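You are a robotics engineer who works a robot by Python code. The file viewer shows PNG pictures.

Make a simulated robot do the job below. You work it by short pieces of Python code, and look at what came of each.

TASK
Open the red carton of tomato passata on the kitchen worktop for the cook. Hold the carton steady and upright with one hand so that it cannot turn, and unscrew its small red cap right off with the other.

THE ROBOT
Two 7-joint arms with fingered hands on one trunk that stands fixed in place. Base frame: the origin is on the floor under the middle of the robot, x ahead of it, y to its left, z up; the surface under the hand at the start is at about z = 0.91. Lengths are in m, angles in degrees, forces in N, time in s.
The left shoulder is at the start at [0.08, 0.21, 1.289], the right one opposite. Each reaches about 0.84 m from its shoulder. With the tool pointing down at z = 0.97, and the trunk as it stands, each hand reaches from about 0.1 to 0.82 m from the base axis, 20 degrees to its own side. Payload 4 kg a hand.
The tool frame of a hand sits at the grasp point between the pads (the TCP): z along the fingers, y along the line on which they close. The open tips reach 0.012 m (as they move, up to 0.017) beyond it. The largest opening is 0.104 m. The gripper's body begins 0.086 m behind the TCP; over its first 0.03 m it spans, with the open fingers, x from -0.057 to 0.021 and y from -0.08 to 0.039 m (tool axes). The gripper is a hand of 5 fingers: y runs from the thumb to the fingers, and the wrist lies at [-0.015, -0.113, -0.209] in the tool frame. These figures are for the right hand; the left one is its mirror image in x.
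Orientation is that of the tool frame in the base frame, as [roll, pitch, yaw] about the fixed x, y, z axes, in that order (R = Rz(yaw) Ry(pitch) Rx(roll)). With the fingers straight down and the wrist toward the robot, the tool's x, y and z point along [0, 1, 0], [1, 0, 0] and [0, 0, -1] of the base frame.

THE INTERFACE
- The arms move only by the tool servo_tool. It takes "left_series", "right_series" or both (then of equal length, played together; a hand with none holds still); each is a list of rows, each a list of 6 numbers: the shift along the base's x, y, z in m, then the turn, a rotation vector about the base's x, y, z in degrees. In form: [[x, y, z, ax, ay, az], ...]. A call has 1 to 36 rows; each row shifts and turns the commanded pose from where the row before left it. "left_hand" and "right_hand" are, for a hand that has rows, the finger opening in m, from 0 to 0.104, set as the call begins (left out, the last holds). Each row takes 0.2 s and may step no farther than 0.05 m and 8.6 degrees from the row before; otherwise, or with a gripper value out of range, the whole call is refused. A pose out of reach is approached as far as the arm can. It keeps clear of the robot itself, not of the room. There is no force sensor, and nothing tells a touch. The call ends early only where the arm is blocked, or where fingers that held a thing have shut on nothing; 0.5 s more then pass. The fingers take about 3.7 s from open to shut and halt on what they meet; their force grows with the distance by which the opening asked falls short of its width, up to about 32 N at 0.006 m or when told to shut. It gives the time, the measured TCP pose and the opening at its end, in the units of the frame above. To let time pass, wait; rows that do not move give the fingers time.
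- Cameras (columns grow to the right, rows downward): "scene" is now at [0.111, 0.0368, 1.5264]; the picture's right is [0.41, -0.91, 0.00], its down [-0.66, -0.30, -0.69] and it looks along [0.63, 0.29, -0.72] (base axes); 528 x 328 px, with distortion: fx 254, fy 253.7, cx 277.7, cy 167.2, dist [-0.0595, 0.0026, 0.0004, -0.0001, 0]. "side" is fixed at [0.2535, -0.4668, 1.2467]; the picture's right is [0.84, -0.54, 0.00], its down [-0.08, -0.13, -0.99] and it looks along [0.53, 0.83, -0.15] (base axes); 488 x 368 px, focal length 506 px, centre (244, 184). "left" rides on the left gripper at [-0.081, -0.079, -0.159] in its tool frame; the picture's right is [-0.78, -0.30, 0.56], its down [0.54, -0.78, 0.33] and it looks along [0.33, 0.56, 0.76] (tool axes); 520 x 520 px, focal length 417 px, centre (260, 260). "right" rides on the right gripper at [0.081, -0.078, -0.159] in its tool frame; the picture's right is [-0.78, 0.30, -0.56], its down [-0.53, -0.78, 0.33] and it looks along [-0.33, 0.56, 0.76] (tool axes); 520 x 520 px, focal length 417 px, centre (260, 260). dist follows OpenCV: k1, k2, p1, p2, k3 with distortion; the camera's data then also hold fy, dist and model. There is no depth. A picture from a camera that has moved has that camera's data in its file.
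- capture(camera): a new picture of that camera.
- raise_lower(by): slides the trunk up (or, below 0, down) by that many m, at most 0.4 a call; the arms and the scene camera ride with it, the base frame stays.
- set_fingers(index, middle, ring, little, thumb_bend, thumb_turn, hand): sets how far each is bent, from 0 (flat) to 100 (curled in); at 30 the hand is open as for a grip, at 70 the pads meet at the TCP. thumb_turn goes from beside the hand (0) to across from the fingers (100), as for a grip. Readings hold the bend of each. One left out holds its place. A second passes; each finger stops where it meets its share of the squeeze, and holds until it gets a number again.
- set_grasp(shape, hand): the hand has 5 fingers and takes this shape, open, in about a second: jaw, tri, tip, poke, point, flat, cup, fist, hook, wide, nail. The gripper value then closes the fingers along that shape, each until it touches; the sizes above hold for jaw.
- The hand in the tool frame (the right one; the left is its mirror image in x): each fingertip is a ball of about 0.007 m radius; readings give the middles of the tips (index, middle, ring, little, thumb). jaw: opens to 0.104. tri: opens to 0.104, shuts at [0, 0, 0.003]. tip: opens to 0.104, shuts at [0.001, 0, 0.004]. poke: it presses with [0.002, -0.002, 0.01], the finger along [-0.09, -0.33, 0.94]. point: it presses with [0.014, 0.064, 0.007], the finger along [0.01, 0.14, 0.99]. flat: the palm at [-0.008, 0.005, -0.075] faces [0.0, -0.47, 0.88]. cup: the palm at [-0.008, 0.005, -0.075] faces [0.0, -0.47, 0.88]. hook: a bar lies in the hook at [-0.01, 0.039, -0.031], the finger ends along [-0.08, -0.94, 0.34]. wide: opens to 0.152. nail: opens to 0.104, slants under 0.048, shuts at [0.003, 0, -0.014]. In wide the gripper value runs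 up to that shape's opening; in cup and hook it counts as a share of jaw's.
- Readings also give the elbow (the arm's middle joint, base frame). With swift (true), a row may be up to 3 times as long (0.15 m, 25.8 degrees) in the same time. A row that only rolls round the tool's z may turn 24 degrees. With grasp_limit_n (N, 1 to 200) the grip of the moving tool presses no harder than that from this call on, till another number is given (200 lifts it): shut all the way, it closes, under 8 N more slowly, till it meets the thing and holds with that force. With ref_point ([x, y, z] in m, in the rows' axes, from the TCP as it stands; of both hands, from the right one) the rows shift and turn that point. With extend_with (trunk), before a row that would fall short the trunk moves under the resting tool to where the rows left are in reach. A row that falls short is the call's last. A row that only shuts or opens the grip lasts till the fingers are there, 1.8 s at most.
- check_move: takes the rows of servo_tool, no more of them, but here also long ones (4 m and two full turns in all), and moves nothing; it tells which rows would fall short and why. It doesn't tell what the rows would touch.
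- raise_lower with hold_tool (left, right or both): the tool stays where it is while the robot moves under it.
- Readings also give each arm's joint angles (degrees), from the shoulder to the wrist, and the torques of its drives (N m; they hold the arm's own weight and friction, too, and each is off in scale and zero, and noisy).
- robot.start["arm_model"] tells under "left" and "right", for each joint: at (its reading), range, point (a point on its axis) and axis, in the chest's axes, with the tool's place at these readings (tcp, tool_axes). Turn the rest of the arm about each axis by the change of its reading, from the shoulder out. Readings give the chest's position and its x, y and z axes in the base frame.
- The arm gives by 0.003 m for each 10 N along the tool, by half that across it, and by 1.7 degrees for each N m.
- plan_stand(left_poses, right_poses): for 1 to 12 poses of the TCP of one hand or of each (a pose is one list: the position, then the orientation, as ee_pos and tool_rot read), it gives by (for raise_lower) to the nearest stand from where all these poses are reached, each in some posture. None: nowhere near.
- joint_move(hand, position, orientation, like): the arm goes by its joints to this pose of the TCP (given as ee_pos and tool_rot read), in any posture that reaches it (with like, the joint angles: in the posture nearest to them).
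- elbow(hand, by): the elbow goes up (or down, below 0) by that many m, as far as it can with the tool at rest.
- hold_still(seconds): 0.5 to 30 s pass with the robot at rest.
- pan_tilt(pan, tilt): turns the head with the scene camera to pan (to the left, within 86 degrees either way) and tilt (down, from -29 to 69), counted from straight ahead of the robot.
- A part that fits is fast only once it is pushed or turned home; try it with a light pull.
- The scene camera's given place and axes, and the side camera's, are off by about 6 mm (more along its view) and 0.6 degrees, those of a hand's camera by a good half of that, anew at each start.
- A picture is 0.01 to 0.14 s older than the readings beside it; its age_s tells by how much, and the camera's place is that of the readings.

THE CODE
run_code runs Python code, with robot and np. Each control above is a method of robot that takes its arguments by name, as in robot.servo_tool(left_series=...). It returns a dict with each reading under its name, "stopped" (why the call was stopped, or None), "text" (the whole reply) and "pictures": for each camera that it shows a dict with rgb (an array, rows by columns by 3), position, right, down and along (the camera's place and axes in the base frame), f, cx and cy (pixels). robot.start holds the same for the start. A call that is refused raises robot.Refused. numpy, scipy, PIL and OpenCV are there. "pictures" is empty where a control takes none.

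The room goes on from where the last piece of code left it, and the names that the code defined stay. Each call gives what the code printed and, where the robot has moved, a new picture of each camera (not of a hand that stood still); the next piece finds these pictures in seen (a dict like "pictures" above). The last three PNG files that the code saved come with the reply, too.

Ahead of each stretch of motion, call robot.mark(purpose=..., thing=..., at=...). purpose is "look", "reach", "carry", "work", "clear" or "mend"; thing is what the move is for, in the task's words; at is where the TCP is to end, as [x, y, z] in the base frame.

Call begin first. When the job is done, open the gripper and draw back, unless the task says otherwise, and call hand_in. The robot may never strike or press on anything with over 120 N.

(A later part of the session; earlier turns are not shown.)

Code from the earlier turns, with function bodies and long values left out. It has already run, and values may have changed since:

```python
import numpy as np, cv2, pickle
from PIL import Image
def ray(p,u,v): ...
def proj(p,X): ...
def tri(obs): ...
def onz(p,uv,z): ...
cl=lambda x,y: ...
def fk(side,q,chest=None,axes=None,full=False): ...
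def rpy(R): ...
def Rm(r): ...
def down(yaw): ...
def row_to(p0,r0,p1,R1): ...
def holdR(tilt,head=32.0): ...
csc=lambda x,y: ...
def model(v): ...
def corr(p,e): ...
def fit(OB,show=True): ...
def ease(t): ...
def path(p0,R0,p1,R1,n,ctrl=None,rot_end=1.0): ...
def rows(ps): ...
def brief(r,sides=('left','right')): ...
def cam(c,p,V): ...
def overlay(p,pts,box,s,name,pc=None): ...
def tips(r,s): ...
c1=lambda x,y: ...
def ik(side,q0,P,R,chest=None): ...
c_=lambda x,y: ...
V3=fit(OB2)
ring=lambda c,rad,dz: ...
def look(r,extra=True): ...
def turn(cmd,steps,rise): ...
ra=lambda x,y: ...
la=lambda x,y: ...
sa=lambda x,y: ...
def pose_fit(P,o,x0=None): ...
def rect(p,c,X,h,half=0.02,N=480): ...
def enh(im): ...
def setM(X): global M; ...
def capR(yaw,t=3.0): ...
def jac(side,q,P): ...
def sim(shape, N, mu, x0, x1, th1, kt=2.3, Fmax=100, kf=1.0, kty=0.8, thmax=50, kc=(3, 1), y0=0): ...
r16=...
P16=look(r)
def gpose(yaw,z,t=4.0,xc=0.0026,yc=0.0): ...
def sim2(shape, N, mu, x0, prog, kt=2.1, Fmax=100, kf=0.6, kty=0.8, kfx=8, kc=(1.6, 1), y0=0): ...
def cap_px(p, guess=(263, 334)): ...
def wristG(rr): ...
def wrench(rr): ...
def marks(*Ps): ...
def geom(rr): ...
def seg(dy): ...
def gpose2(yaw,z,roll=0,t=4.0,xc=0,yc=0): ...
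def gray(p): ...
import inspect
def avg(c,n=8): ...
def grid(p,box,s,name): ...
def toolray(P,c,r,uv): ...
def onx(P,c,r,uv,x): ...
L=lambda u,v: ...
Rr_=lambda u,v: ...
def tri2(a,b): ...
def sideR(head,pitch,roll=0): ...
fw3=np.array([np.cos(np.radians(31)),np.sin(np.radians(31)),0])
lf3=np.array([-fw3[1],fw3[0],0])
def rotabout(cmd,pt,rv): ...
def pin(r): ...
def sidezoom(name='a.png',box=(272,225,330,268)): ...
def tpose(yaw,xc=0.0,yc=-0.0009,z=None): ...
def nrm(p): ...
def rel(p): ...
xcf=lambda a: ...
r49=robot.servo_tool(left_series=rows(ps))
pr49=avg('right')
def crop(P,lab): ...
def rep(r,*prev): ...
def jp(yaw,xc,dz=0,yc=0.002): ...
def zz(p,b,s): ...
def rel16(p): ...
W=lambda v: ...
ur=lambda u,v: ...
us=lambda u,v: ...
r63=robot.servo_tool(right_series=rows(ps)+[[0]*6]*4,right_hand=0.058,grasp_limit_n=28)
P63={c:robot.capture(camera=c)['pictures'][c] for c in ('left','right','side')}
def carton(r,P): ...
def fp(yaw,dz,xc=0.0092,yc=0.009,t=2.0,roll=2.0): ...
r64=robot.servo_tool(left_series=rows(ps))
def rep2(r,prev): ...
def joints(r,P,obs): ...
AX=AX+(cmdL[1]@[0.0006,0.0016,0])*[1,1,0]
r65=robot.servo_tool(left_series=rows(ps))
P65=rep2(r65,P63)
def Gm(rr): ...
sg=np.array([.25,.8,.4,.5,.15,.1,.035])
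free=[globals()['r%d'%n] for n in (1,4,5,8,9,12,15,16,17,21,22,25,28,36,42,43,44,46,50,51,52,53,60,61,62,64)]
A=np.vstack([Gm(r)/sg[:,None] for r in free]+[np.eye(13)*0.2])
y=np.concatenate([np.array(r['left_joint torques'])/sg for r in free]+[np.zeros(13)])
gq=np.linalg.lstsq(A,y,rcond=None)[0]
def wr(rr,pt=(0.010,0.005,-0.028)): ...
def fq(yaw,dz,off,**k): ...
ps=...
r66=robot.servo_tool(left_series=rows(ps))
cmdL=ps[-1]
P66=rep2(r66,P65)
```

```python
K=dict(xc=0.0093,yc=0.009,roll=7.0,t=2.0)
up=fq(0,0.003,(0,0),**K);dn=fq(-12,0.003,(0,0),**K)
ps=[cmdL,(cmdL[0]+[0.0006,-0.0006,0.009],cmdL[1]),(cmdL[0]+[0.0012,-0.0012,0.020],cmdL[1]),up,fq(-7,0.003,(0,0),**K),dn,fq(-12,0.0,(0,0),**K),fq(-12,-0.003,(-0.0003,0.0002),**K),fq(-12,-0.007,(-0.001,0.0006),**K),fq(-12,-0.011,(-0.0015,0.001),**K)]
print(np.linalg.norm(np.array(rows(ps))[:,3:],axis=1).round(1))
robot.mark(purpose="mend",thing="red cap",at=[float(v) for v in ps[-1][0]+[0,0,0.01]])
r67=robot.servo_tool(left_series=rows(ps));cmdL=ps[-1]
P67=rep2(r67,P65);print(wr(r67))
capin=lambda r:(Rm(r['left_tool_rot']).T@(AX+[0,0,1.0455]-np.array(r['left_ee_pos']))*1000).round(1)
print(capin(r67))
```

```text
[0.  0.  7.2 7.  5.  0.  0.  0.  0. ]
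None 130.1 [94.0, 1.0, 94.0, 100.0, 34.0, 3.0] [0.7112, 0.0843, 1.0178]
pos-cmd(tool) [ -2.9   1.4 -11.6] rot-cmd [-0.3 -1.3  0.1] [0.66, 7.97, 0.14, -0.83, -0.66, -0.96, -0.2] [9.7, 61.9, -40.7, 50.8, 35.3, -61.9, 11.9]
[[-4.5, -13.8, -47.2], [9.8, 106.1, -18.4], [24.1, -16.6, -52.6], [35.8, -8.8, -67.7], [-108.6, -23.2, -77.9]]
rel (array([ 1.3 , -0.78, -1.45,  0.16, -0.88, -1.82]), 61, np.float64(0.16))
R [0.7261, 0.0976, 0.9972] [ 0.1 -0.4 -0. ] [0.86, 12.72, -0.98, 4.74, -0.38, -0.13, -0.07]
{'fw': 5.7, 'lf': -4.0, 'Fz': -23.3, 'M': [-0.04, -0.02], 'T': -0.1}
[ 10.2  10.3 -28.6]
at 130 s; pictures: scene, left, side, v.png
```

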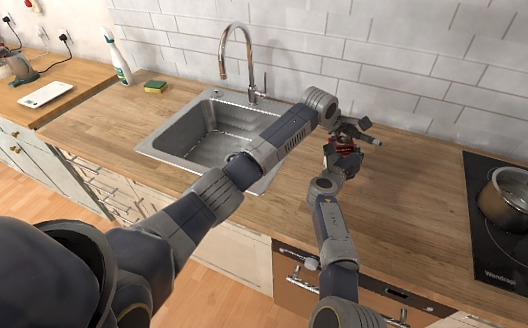

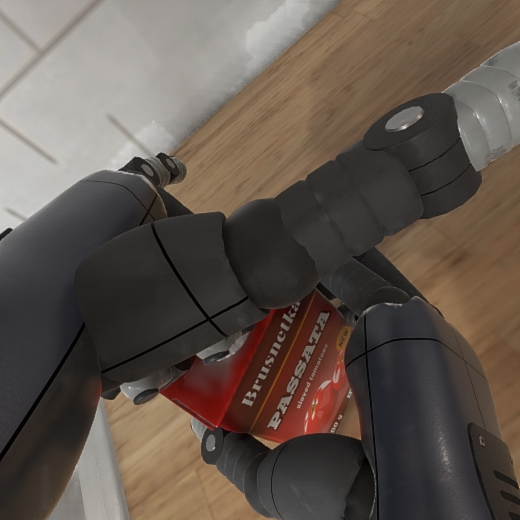

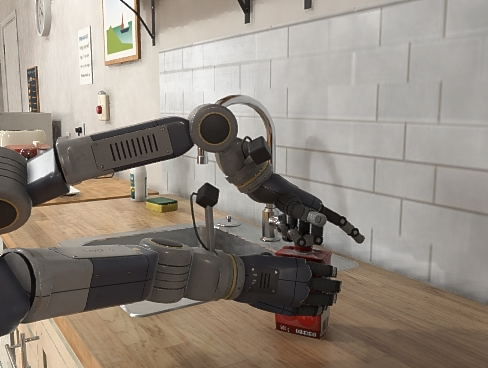

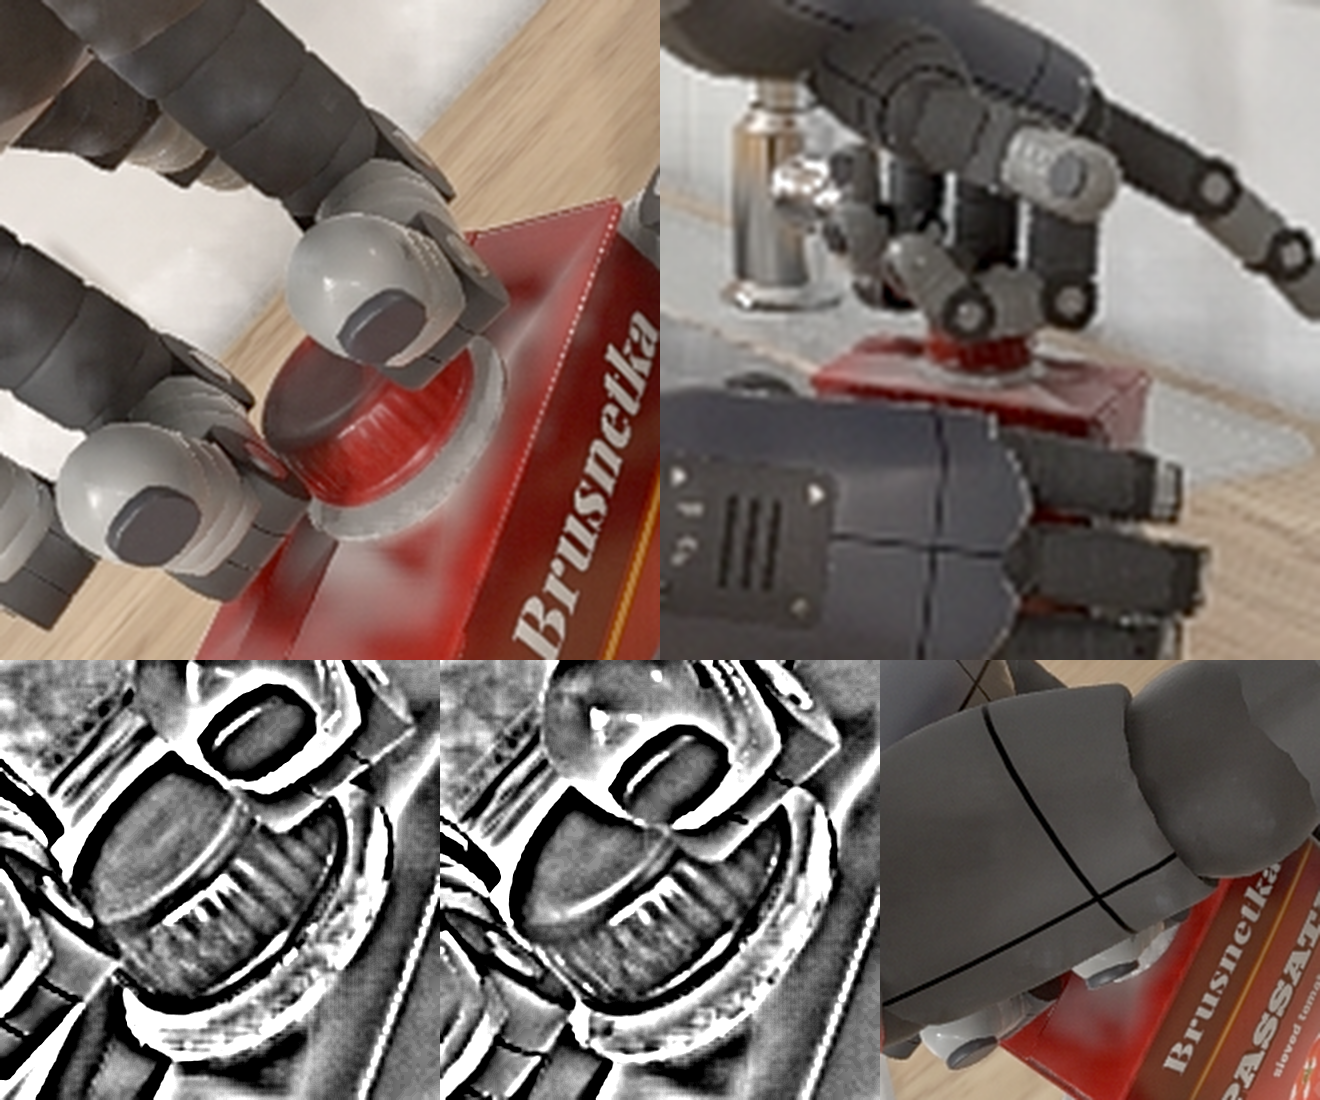

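```python
def seg(a,b,n):
    a,b=np.array(a,float),np.array(b,float);out=[]
    for i in range(1,n+1):
        v=a+(b-a)*ease(i/n);out.append(fq(v[0],v[1]/1000,v[2:4]/1000,**K))
    return out
st=(-12,-11,-1.5,1.0);nx=(13,-17,-3.2,1.8)
ps=[cmdL]+seg(st,nx,5)
robot.mark(purpose="work",thing="red cap",at=[float(v) for v in ps[-1][0]+[0,0,0.017]])
r68=robot.servo_tool(left_series=rows(ps));cmdL=ps[-1];st=nx
P68=rep2(r68,P67);print(wr(r68,(0.01,0.009,-0.029)),capin(r68))
```

```text
None 131.6 [94.0, 1.0, 94.0, 100.0, 34.0, 3.0] [0.7131, 0.0803, 1.0172]
pos-cmd(tool) [ -4.8  -1.3 -16.9] rot-cmd [-0.2 -1.8 -0.5] [1.42, 3.76, -0.55, -4.49, 0.49, -0.85, -0.21] [4.9, 61.9, -44.0, 52.1, 16.2, -67.4, 46.2]
[[-1.5, -12.0, -49.1], [9.8, 106.1, -18.4], [23.2, -15.8, -51.9], [35.8, -8.8, -67.7], [-108.6, -23.2, -77.9]]
rel (array([ 1.64, -1.07, -1.66,  0.25, -0.85, -1.62]), 56, np.float64(0.17))
R [0.7268, 0.0987, 0.9974] [-0.1 -0.4 -0. ] [-0.68, 12.24, -0.73, 5.14, -0.29, -0.26, 0.01]
{'fw': 12.2, 'lf': -8.0, 'Fz': -33.8, 'M': [-0.04, -0.0], 'T': -0.18} [  9.4  14.3 -28.9]
at 132 s; pictures: scene, left, side, v.png
```

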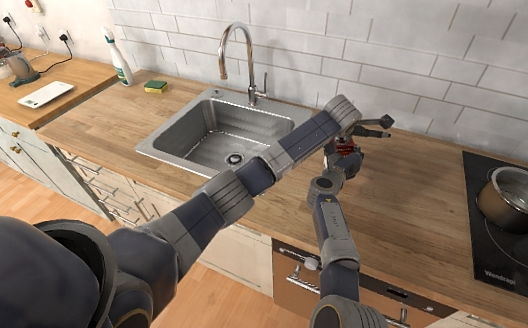

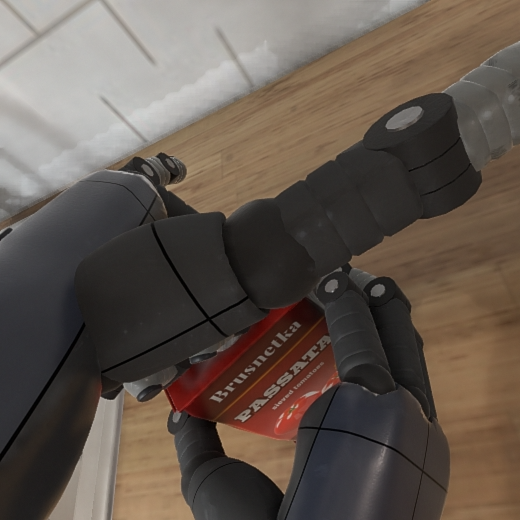

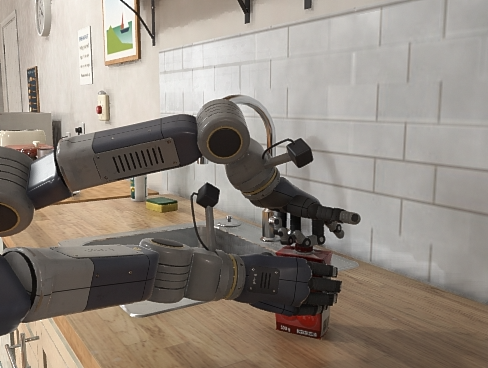

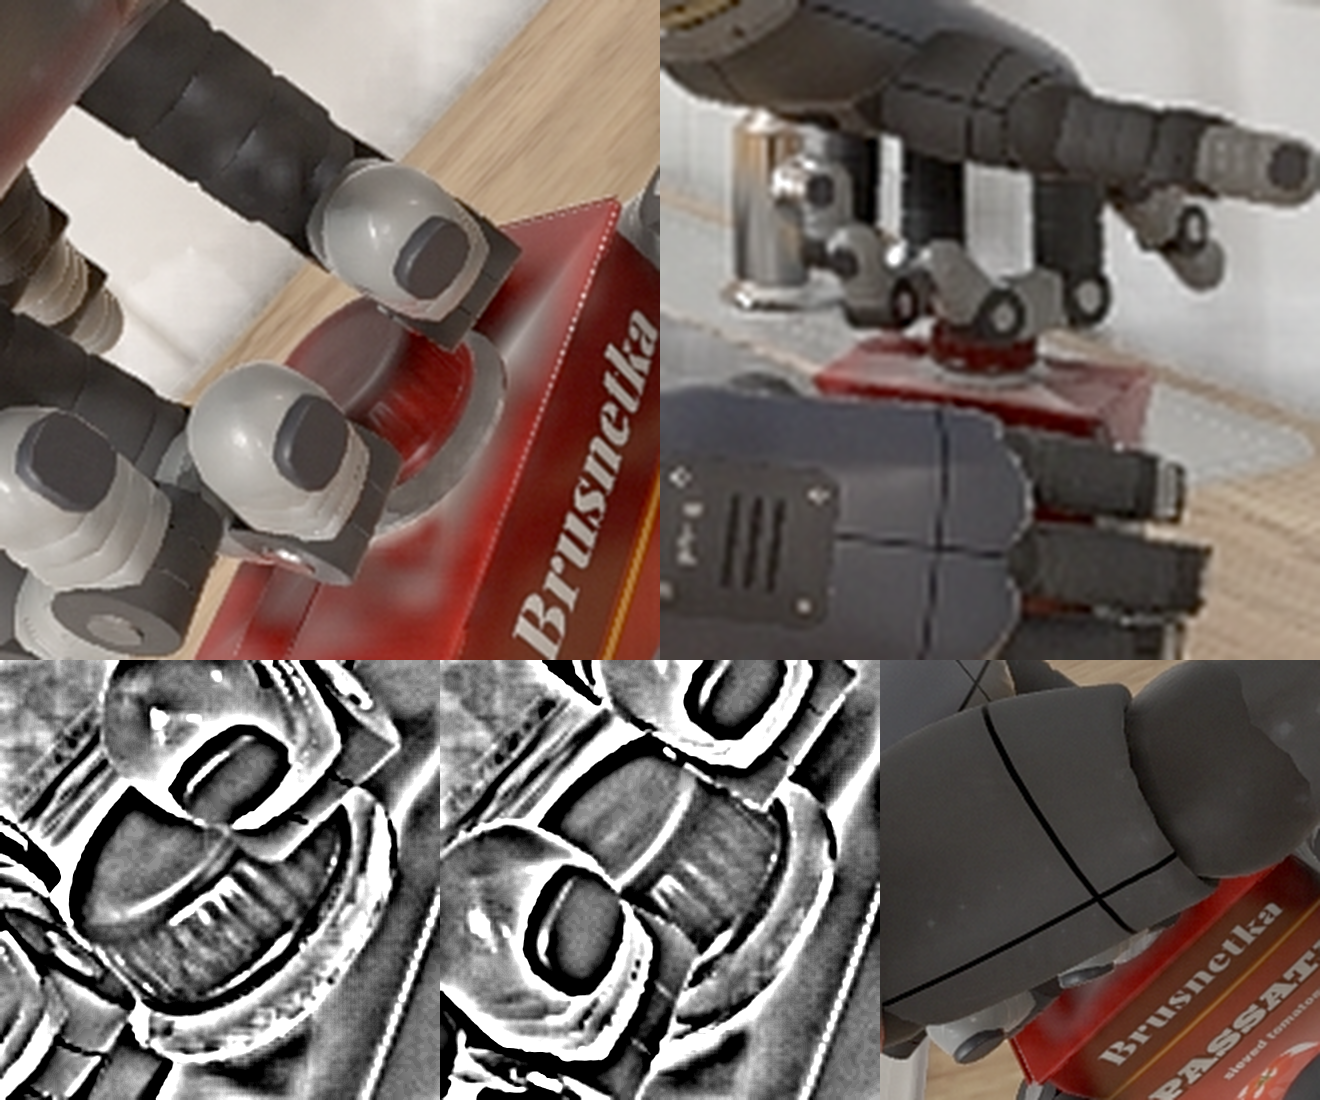

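```python
pr68=avg('right',16)
ims=[cv2.resize(p['rgb'][240:325,170:255],None,fx=7,fy=7,interpolation=cv2.INTER_CUBIC) for p in (P63['right'],P67['right'],pr68)]
Image.fromarray(np.vstack([np.hstack(ims),np.hstack([enh(i) for i in ims])])).save('a.png');sidezoom('b.png',(276,218,334,261))
```

```text
at 132 s; pictures: a.png, b.png
```

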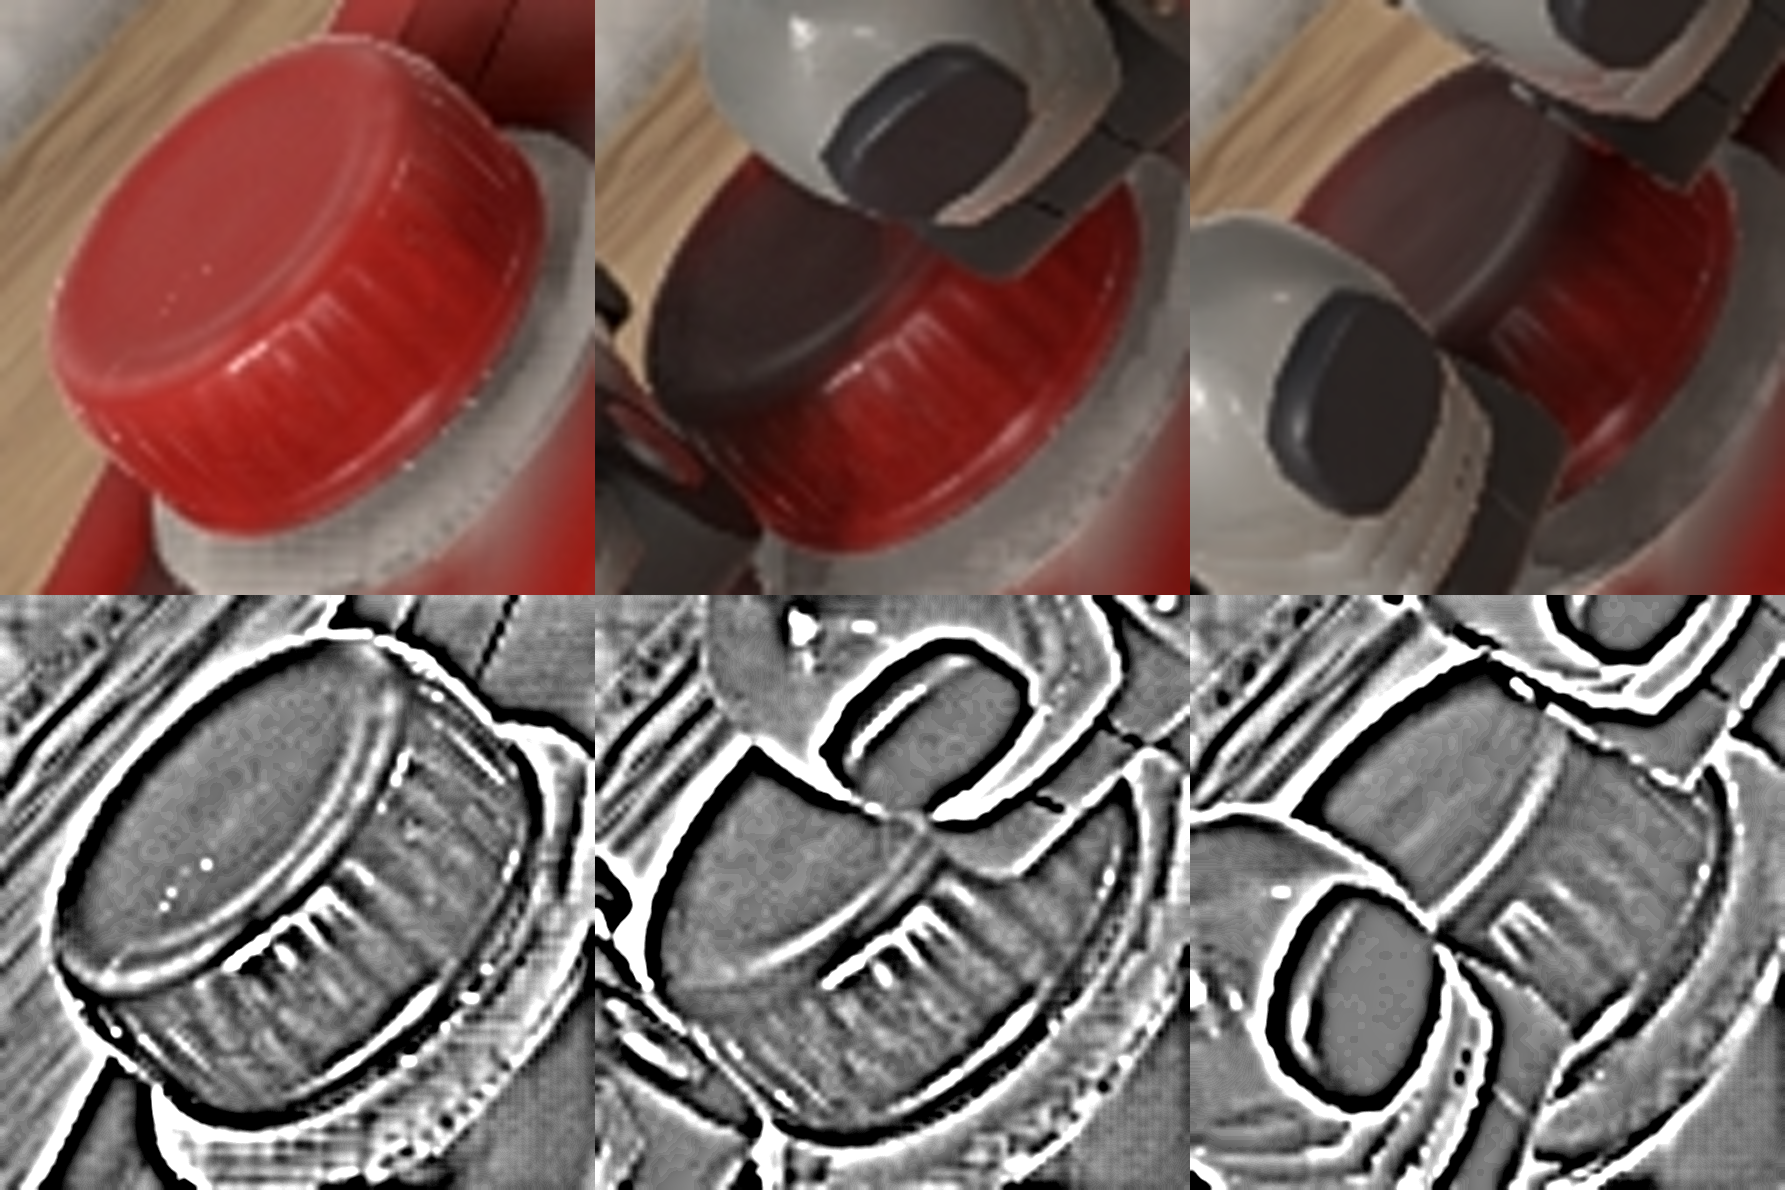

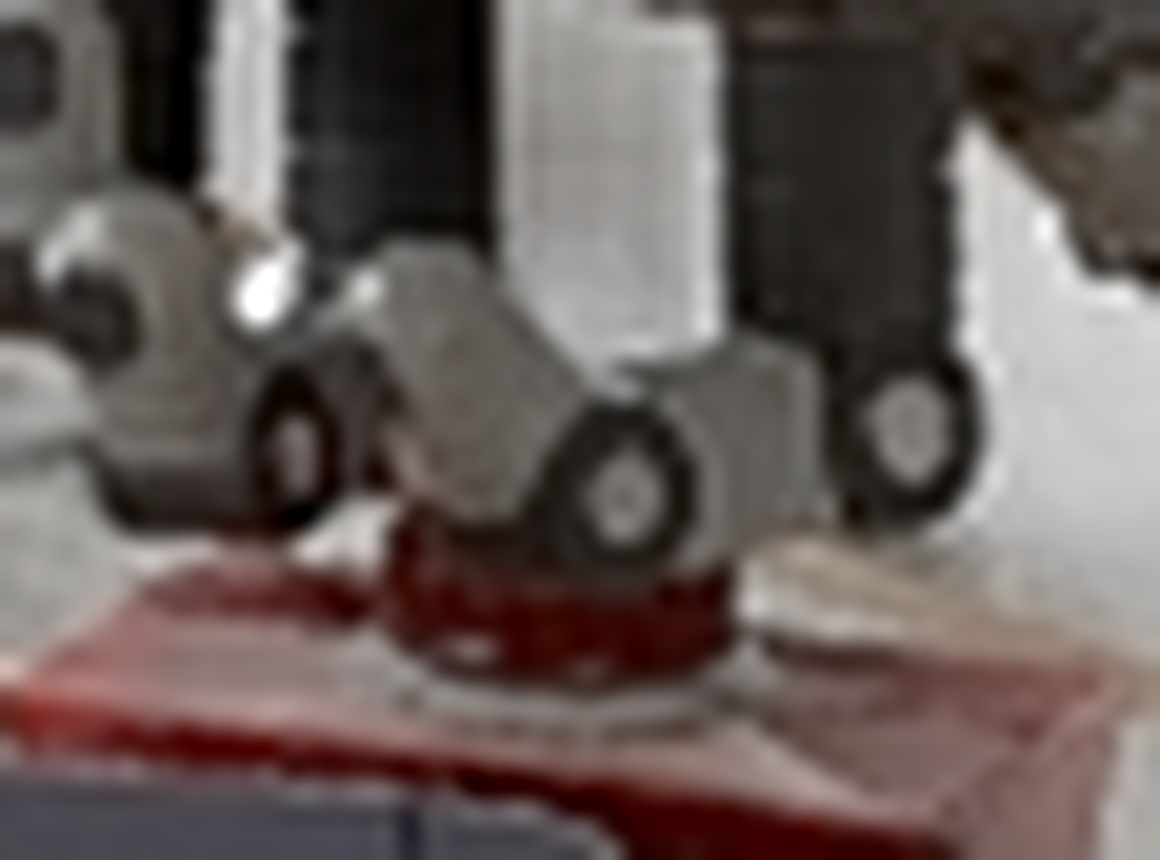

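```python
K=dict(xc=0.0098,yc=0.005,roll=7.0,t=1.5)
ps=[cmdL,(cmdL[0]+[0.001,-0.001,0.009],cmdL[1]),(cmdL[0]+[0.002,-0.002,0.020],cmdL[1])]+seg((13,3,0,0),(-14,3,0,0),5)+seg((-14,3,0,0),(-14,-14,-0.5,0.8),5)
robot.mark(purpose="mend",thing="red cap",at=[float(v) for v in ps[-1][0]+[0,0,0.014]])
r69=robot.servo_tool(left_series=rows(ps));cmdL=ps[-1];st=(-14,-14,-0.5,0.8)
P69=rep2(r69,P63);print(wr(r69),capin(r69))
```

```text
None 134.5 [94.0, 1.0, 93.0, 100.0, 34.0, 3.0] [0.7153, 0.083, 1.0196]
pos-cmd(tool) [ -3.5   1.5 -16.2] rot-cmd [-0.2 -1.8  0.1] [0.28, 6.16, -1.3, -2.6, -0.72, -0.48, -0.1] [8.5, 63.1, -39.3, 47.7, 36.9, -61.3, 8.0]
[[-3.5, -13.8, -46.9], [9.8, 106.1, -18.4], [25.5, -16.0, -50.9], [35.8, -8.8, -67.7], [-108.6, -23.2, -77.9]]
rel (array([ 1.66, -1.21, -1.42,  0.34, -0.92, -1.79]), 76, np.float64(0.19))
R [0.7269, 0.0985, 0.9973] [-0.  -0.5 -0.1] [-0.66, 12.67, -1.46, 4.58, -0.41, -0.04, 0.04]
{'fw': 10.4, 'lf': -9.4, 'Fz': -29.8, 'M': [-0.09, -0.02], 'T': -0.01} [ 11.1   5.4 -27.1]
at 134 s; pictures: scene, left, side, v.png
```

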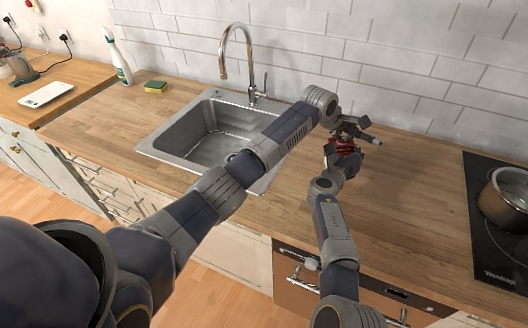

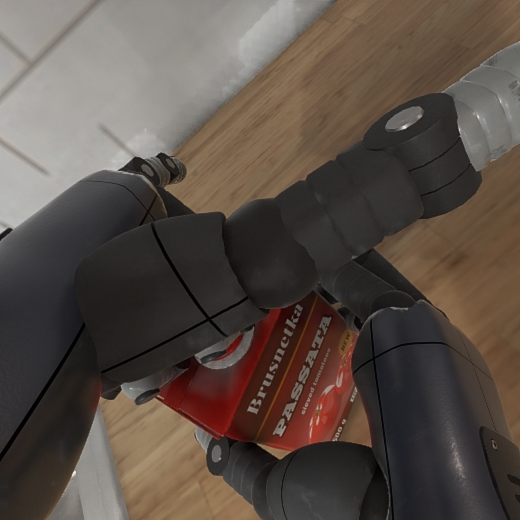

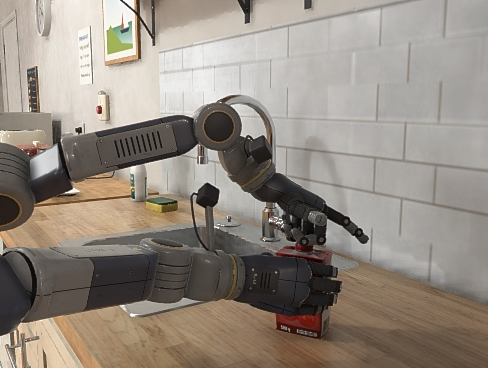

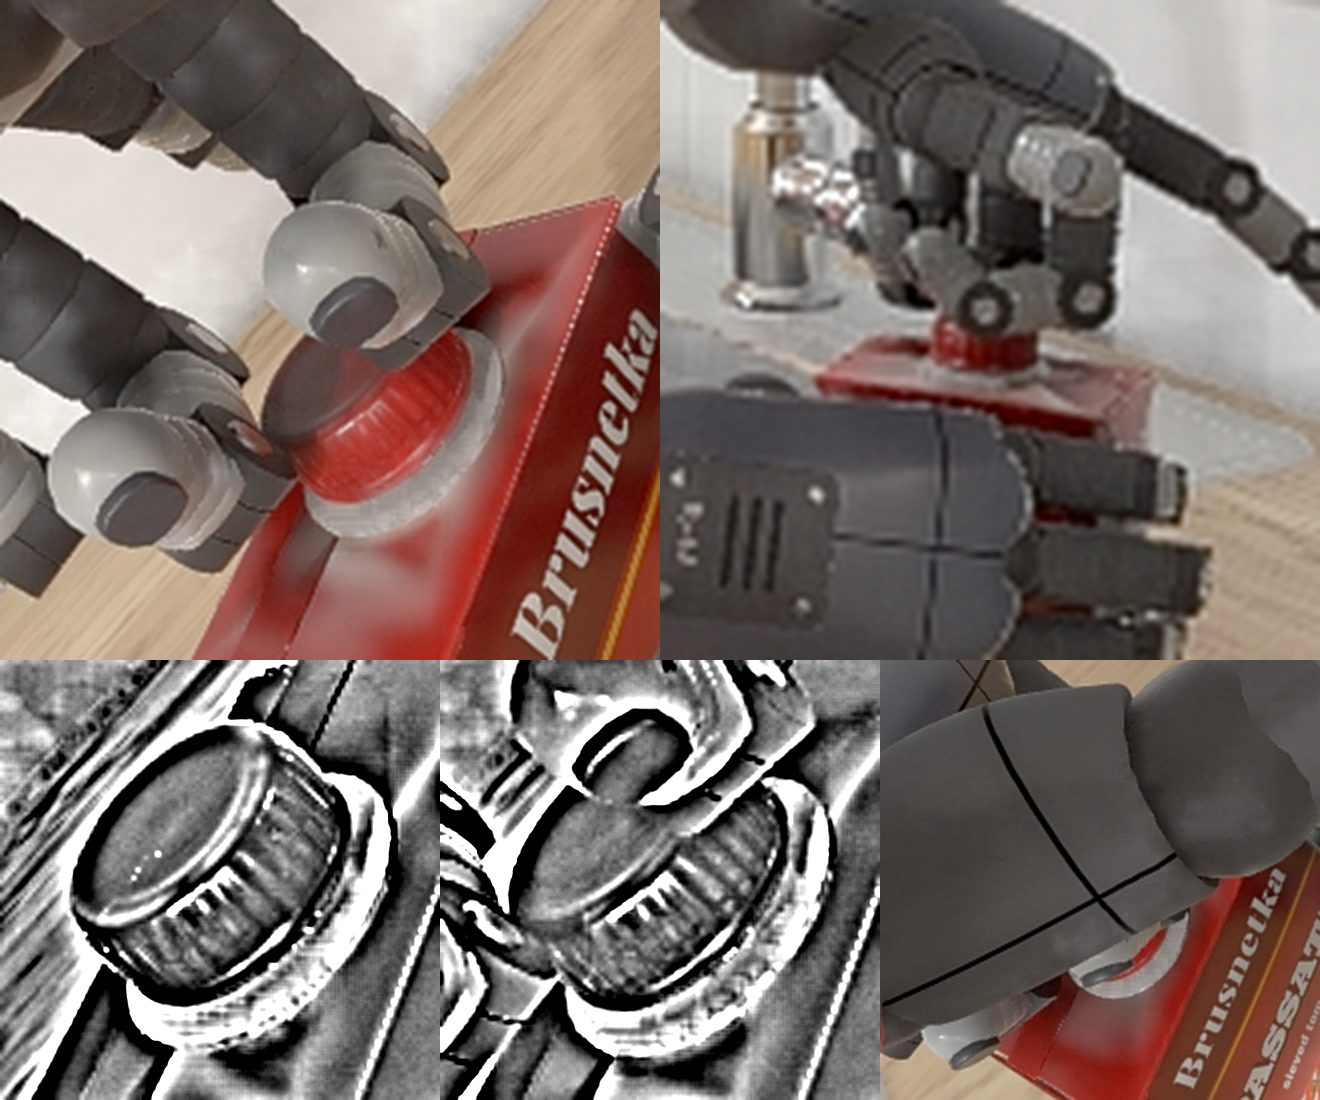

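```python
nx=(16,-21,-2.3,2.0)
ps=[cmdL]+seg(st,nx,6)
robot.mark(purpose="work",thing="red cap",at=[float(v) for v in ps[-1][0]+[0,0,0.021]])
r70=robot.servo_tool(left_series=rows(ps));cmdL=ps[-1];st=nx
P70=rep2(r70,P69);print(wr(r70),capin(r70))
```

```text
None 136.2 [95.0, 1.0, 94.0, 100.0, 34.0, 3.0] [0.7208, 0.0821, 1.0169]
pos-cmd(tool) [ -4.5   1.  -20.4] rot-cmd [-0.2 -2.2 -0.1] [0.58, -0.22, -1.29, -7.22, 1.03, -1.03, -0.28] [3.1, 63.0, -42.9, 48.8, 14.2, -67.4, 49.3]
[[-6.1, -14.9, -49.7], [9.8, 106.1, -18.4], [21.0, -12.3, -53.4], [35.8, -8.8, -67.7], [-108.6, -23.2, -77.9]]
rel (array([ 1.75, -1.29, -1.82,  0.24, -0.78, -1.45]), 68, np.float64(0.15))
R [0.7262, 0.0981, 0.9987] [-0.1 -0.3  0.2] [-1.99, 12.12, -1.09, 5.33, -0.35, -0.05, -0.05]
{'fw': 13.6, 'lf': -10.6, 'Fz': -42.3, 'M': [0.03, 0.01], 'T': -0.22} [  8.8   7.2 -29.7]
at 136 s; pictures: scene, left, side, v.png
```

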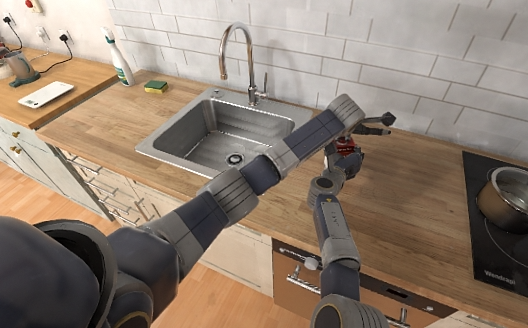

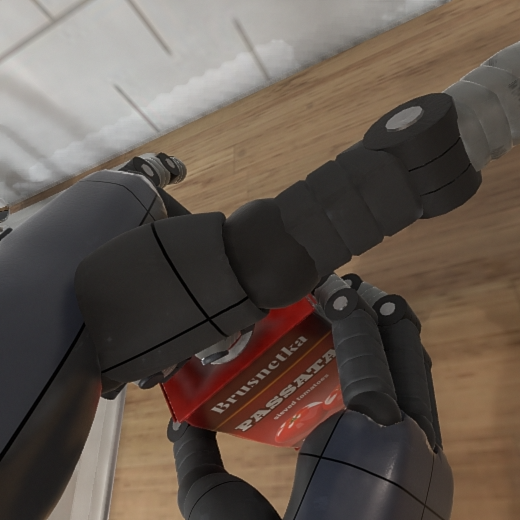

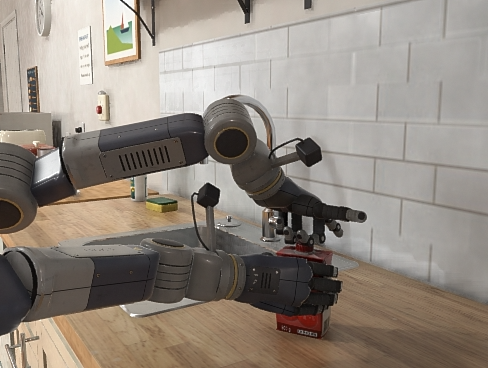

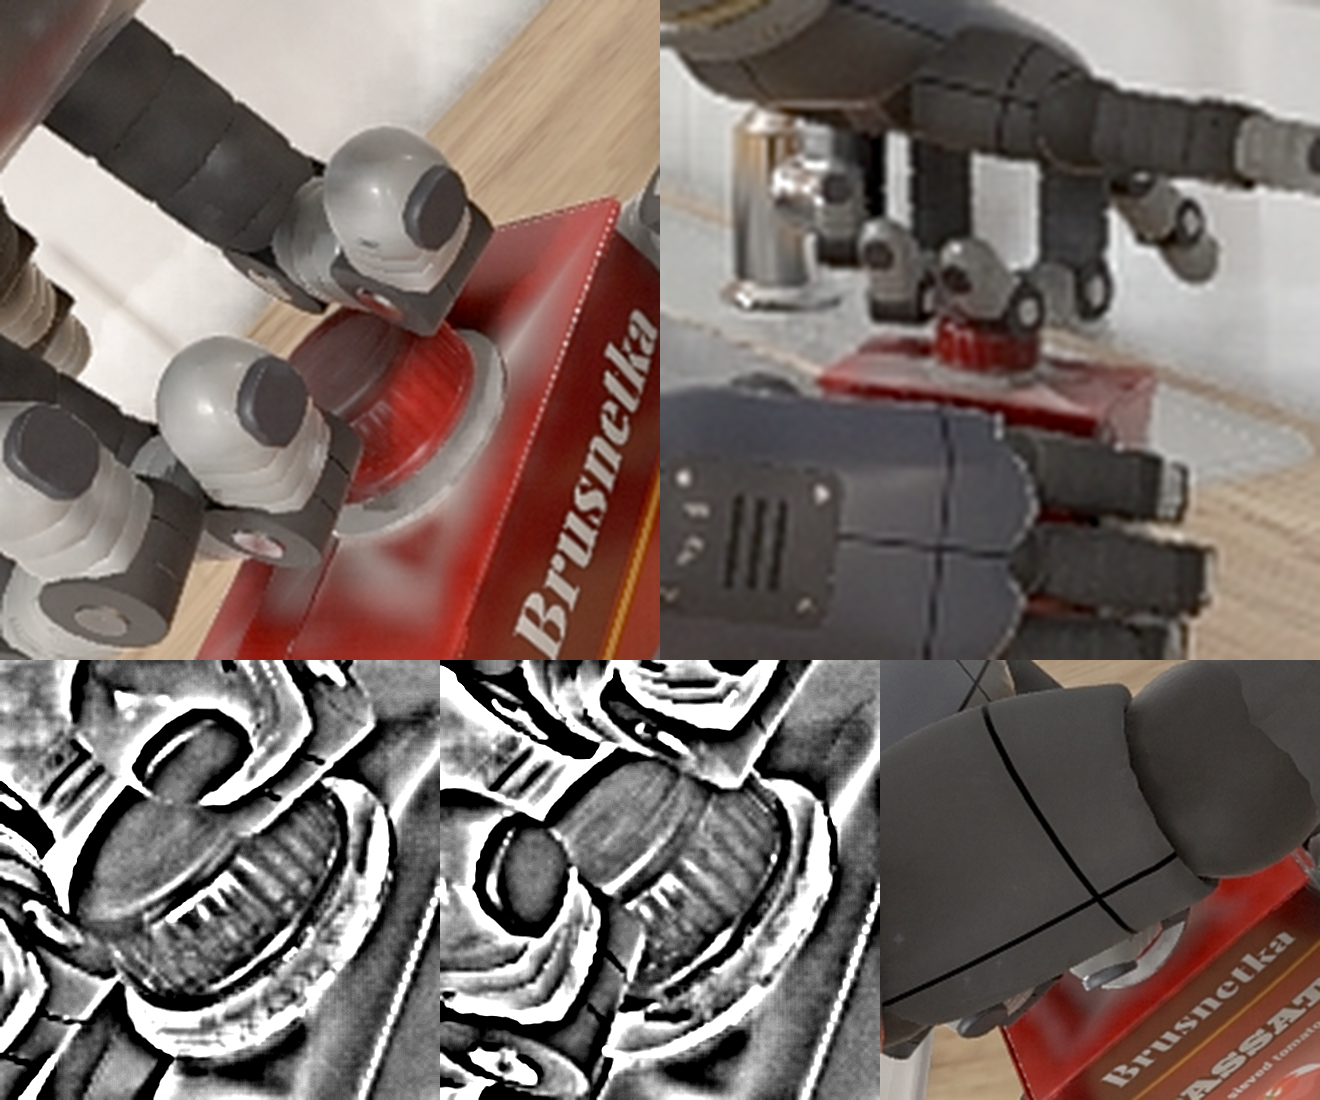

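```python
def unroll(r,p):
    X,c=carton(r,{'right':p});R=Rm(X[3:]);pc=cam('right',p,V3)
    a=np.radians(np.arange(70,230,0.2));h=np.linspace(0.001,-0.013,130)
    A,H=np.meshgrid(a,h);Pw=c+np.stack([0.0125*np.cos(A),0.0125*np.sin(A),H],-1)@R.T
    d=Pw-pc['position'];z=d@pc['along'];u=pc['cx']+pc['f']*(d@pc['right'])/z-0.5;v=pc['cy']+pc['f']*(d@pc['down'])/z-0.5
    return cv2.remap(p['rgb'],u.astype(np.float32),v.astype(np.float32),cv2.INTER_CUBIC)
def ribs(*L):
    U=[unroll(r,p) for r,p in L];Image.fromarray(np.vstack([np.hstack([u,enh(u)]) for u in U])).save('u.png')
pr70=avg('right',12)
ribs((r16,P16['right']),(r49,pr49),(r63,P63['right']),(r65,P65['right']),(r68,pr68),(r69,P69['right']),(r70,pr70))
```

```text
at 136 s; pictures: u.png
```

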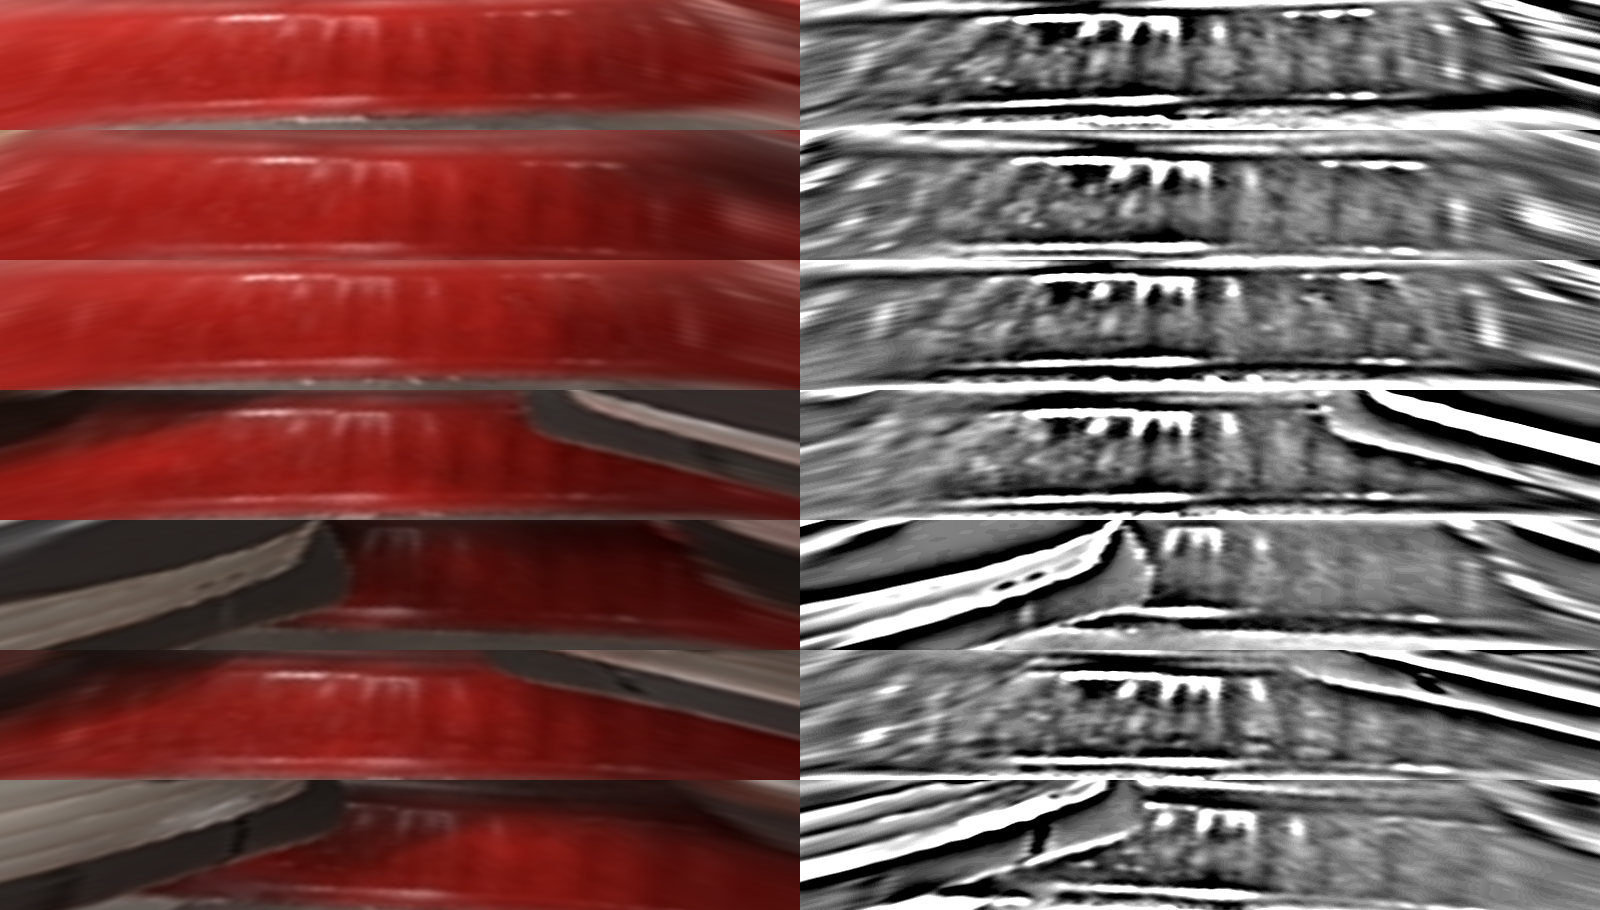

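```python
def unroll(r,p):
    X,c=carton(r16,{'right':p});R=Rm(X[3:]);pc=cam('right',P16['right'],V3)
    a=np.radians(np.arange(70,230,0.2));h=np.linspace(0.001,-0.013,130)
    A,H=np.meshgrid(a,h);Pw=c+np.stack([0.0125*np.cos(A),0.0125*np.sin(A),H],-1)@R.T
    d=Pw-pc['position'];z=d@pc['along'];u=pc['cx']+pc['f']*(d@pc['right'])/z-0.5;v=pc['cy']+pc['f']*(d@pc['down'])/z-0.5
    return cv2.remap(p['rgb'],u.astype(np.float32),v.astype(np.float32),cv2.INTER_CUBIC)
nx=(44,-27,-4.0,3.5)
ps=[cmdL]+seg(st,nx,6)
print(robot.check_move(left_series=rows(ps))['text'])
robot.mark(purpose="work",thing="red cap",at=[float(v) for v in ps[-1][0]+[0,0,0.027]])
r71=robot.servo_tool(left_series=rows(ps));cmdL=ps[-1];st=nx
P71=rep2(r71,P70);print(wr(r71),capin(r71))
ribs((r63,P63['right']),(r69,P69['right']),(r70,pr70),(r71,avg('right',6)))
```

```text
every row is in reach
left fingertips at the last pose, as now bent (base frame): [[0.713, 0.075, 1.04], [0.792, 0.169, 1.012], [0.696, 0.097, 1.041], [0.687, 0.11, 1.053], [0.775, -0.002, 1.081]]
None 137.9 [96.0, 1.0, 96.0, 100.0, 34.0, 3.0] [0.728, 0.0817, 1.016]
pos-cmd(tool) [ -9.1  -0.5 -25. ] rot-cmd [ 0.2 -2.4 -0.7] [1.44, -7.0, 0.02, -9.63, 3.59, -1.0, -0.47] [-7.6, 69.1, -42.1, 34.0, 2.0, -76.8, 78.5]
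[[-4.2, -15.8, -50.6], [9.8, 106.1, -18.4], [26.4, -20.3, -55.6], [35.8, -8.8, -67.7], [-108.6, -23.2, -77.9]]
rel (array([ 1.75, -1.23, -1.76,  0.07, -0.69, -1.38]), 60, np.float64(0.07))
R [0.7261, 0.0981, 0.9988] [-0.1 -0.4  0.1] [-1.51, 12.66, -1.23, 5.22, -0.44, -0.4, 0.0]
{'fw': 9.5, 'lf': -4.9, 'Fz': -51.9, 'M': [0.1, 0.0], 'T': -0.32} [  9.6   7.5 -30.9]
at 138 s; pictures: scene, left, side, v.png, u.png
```

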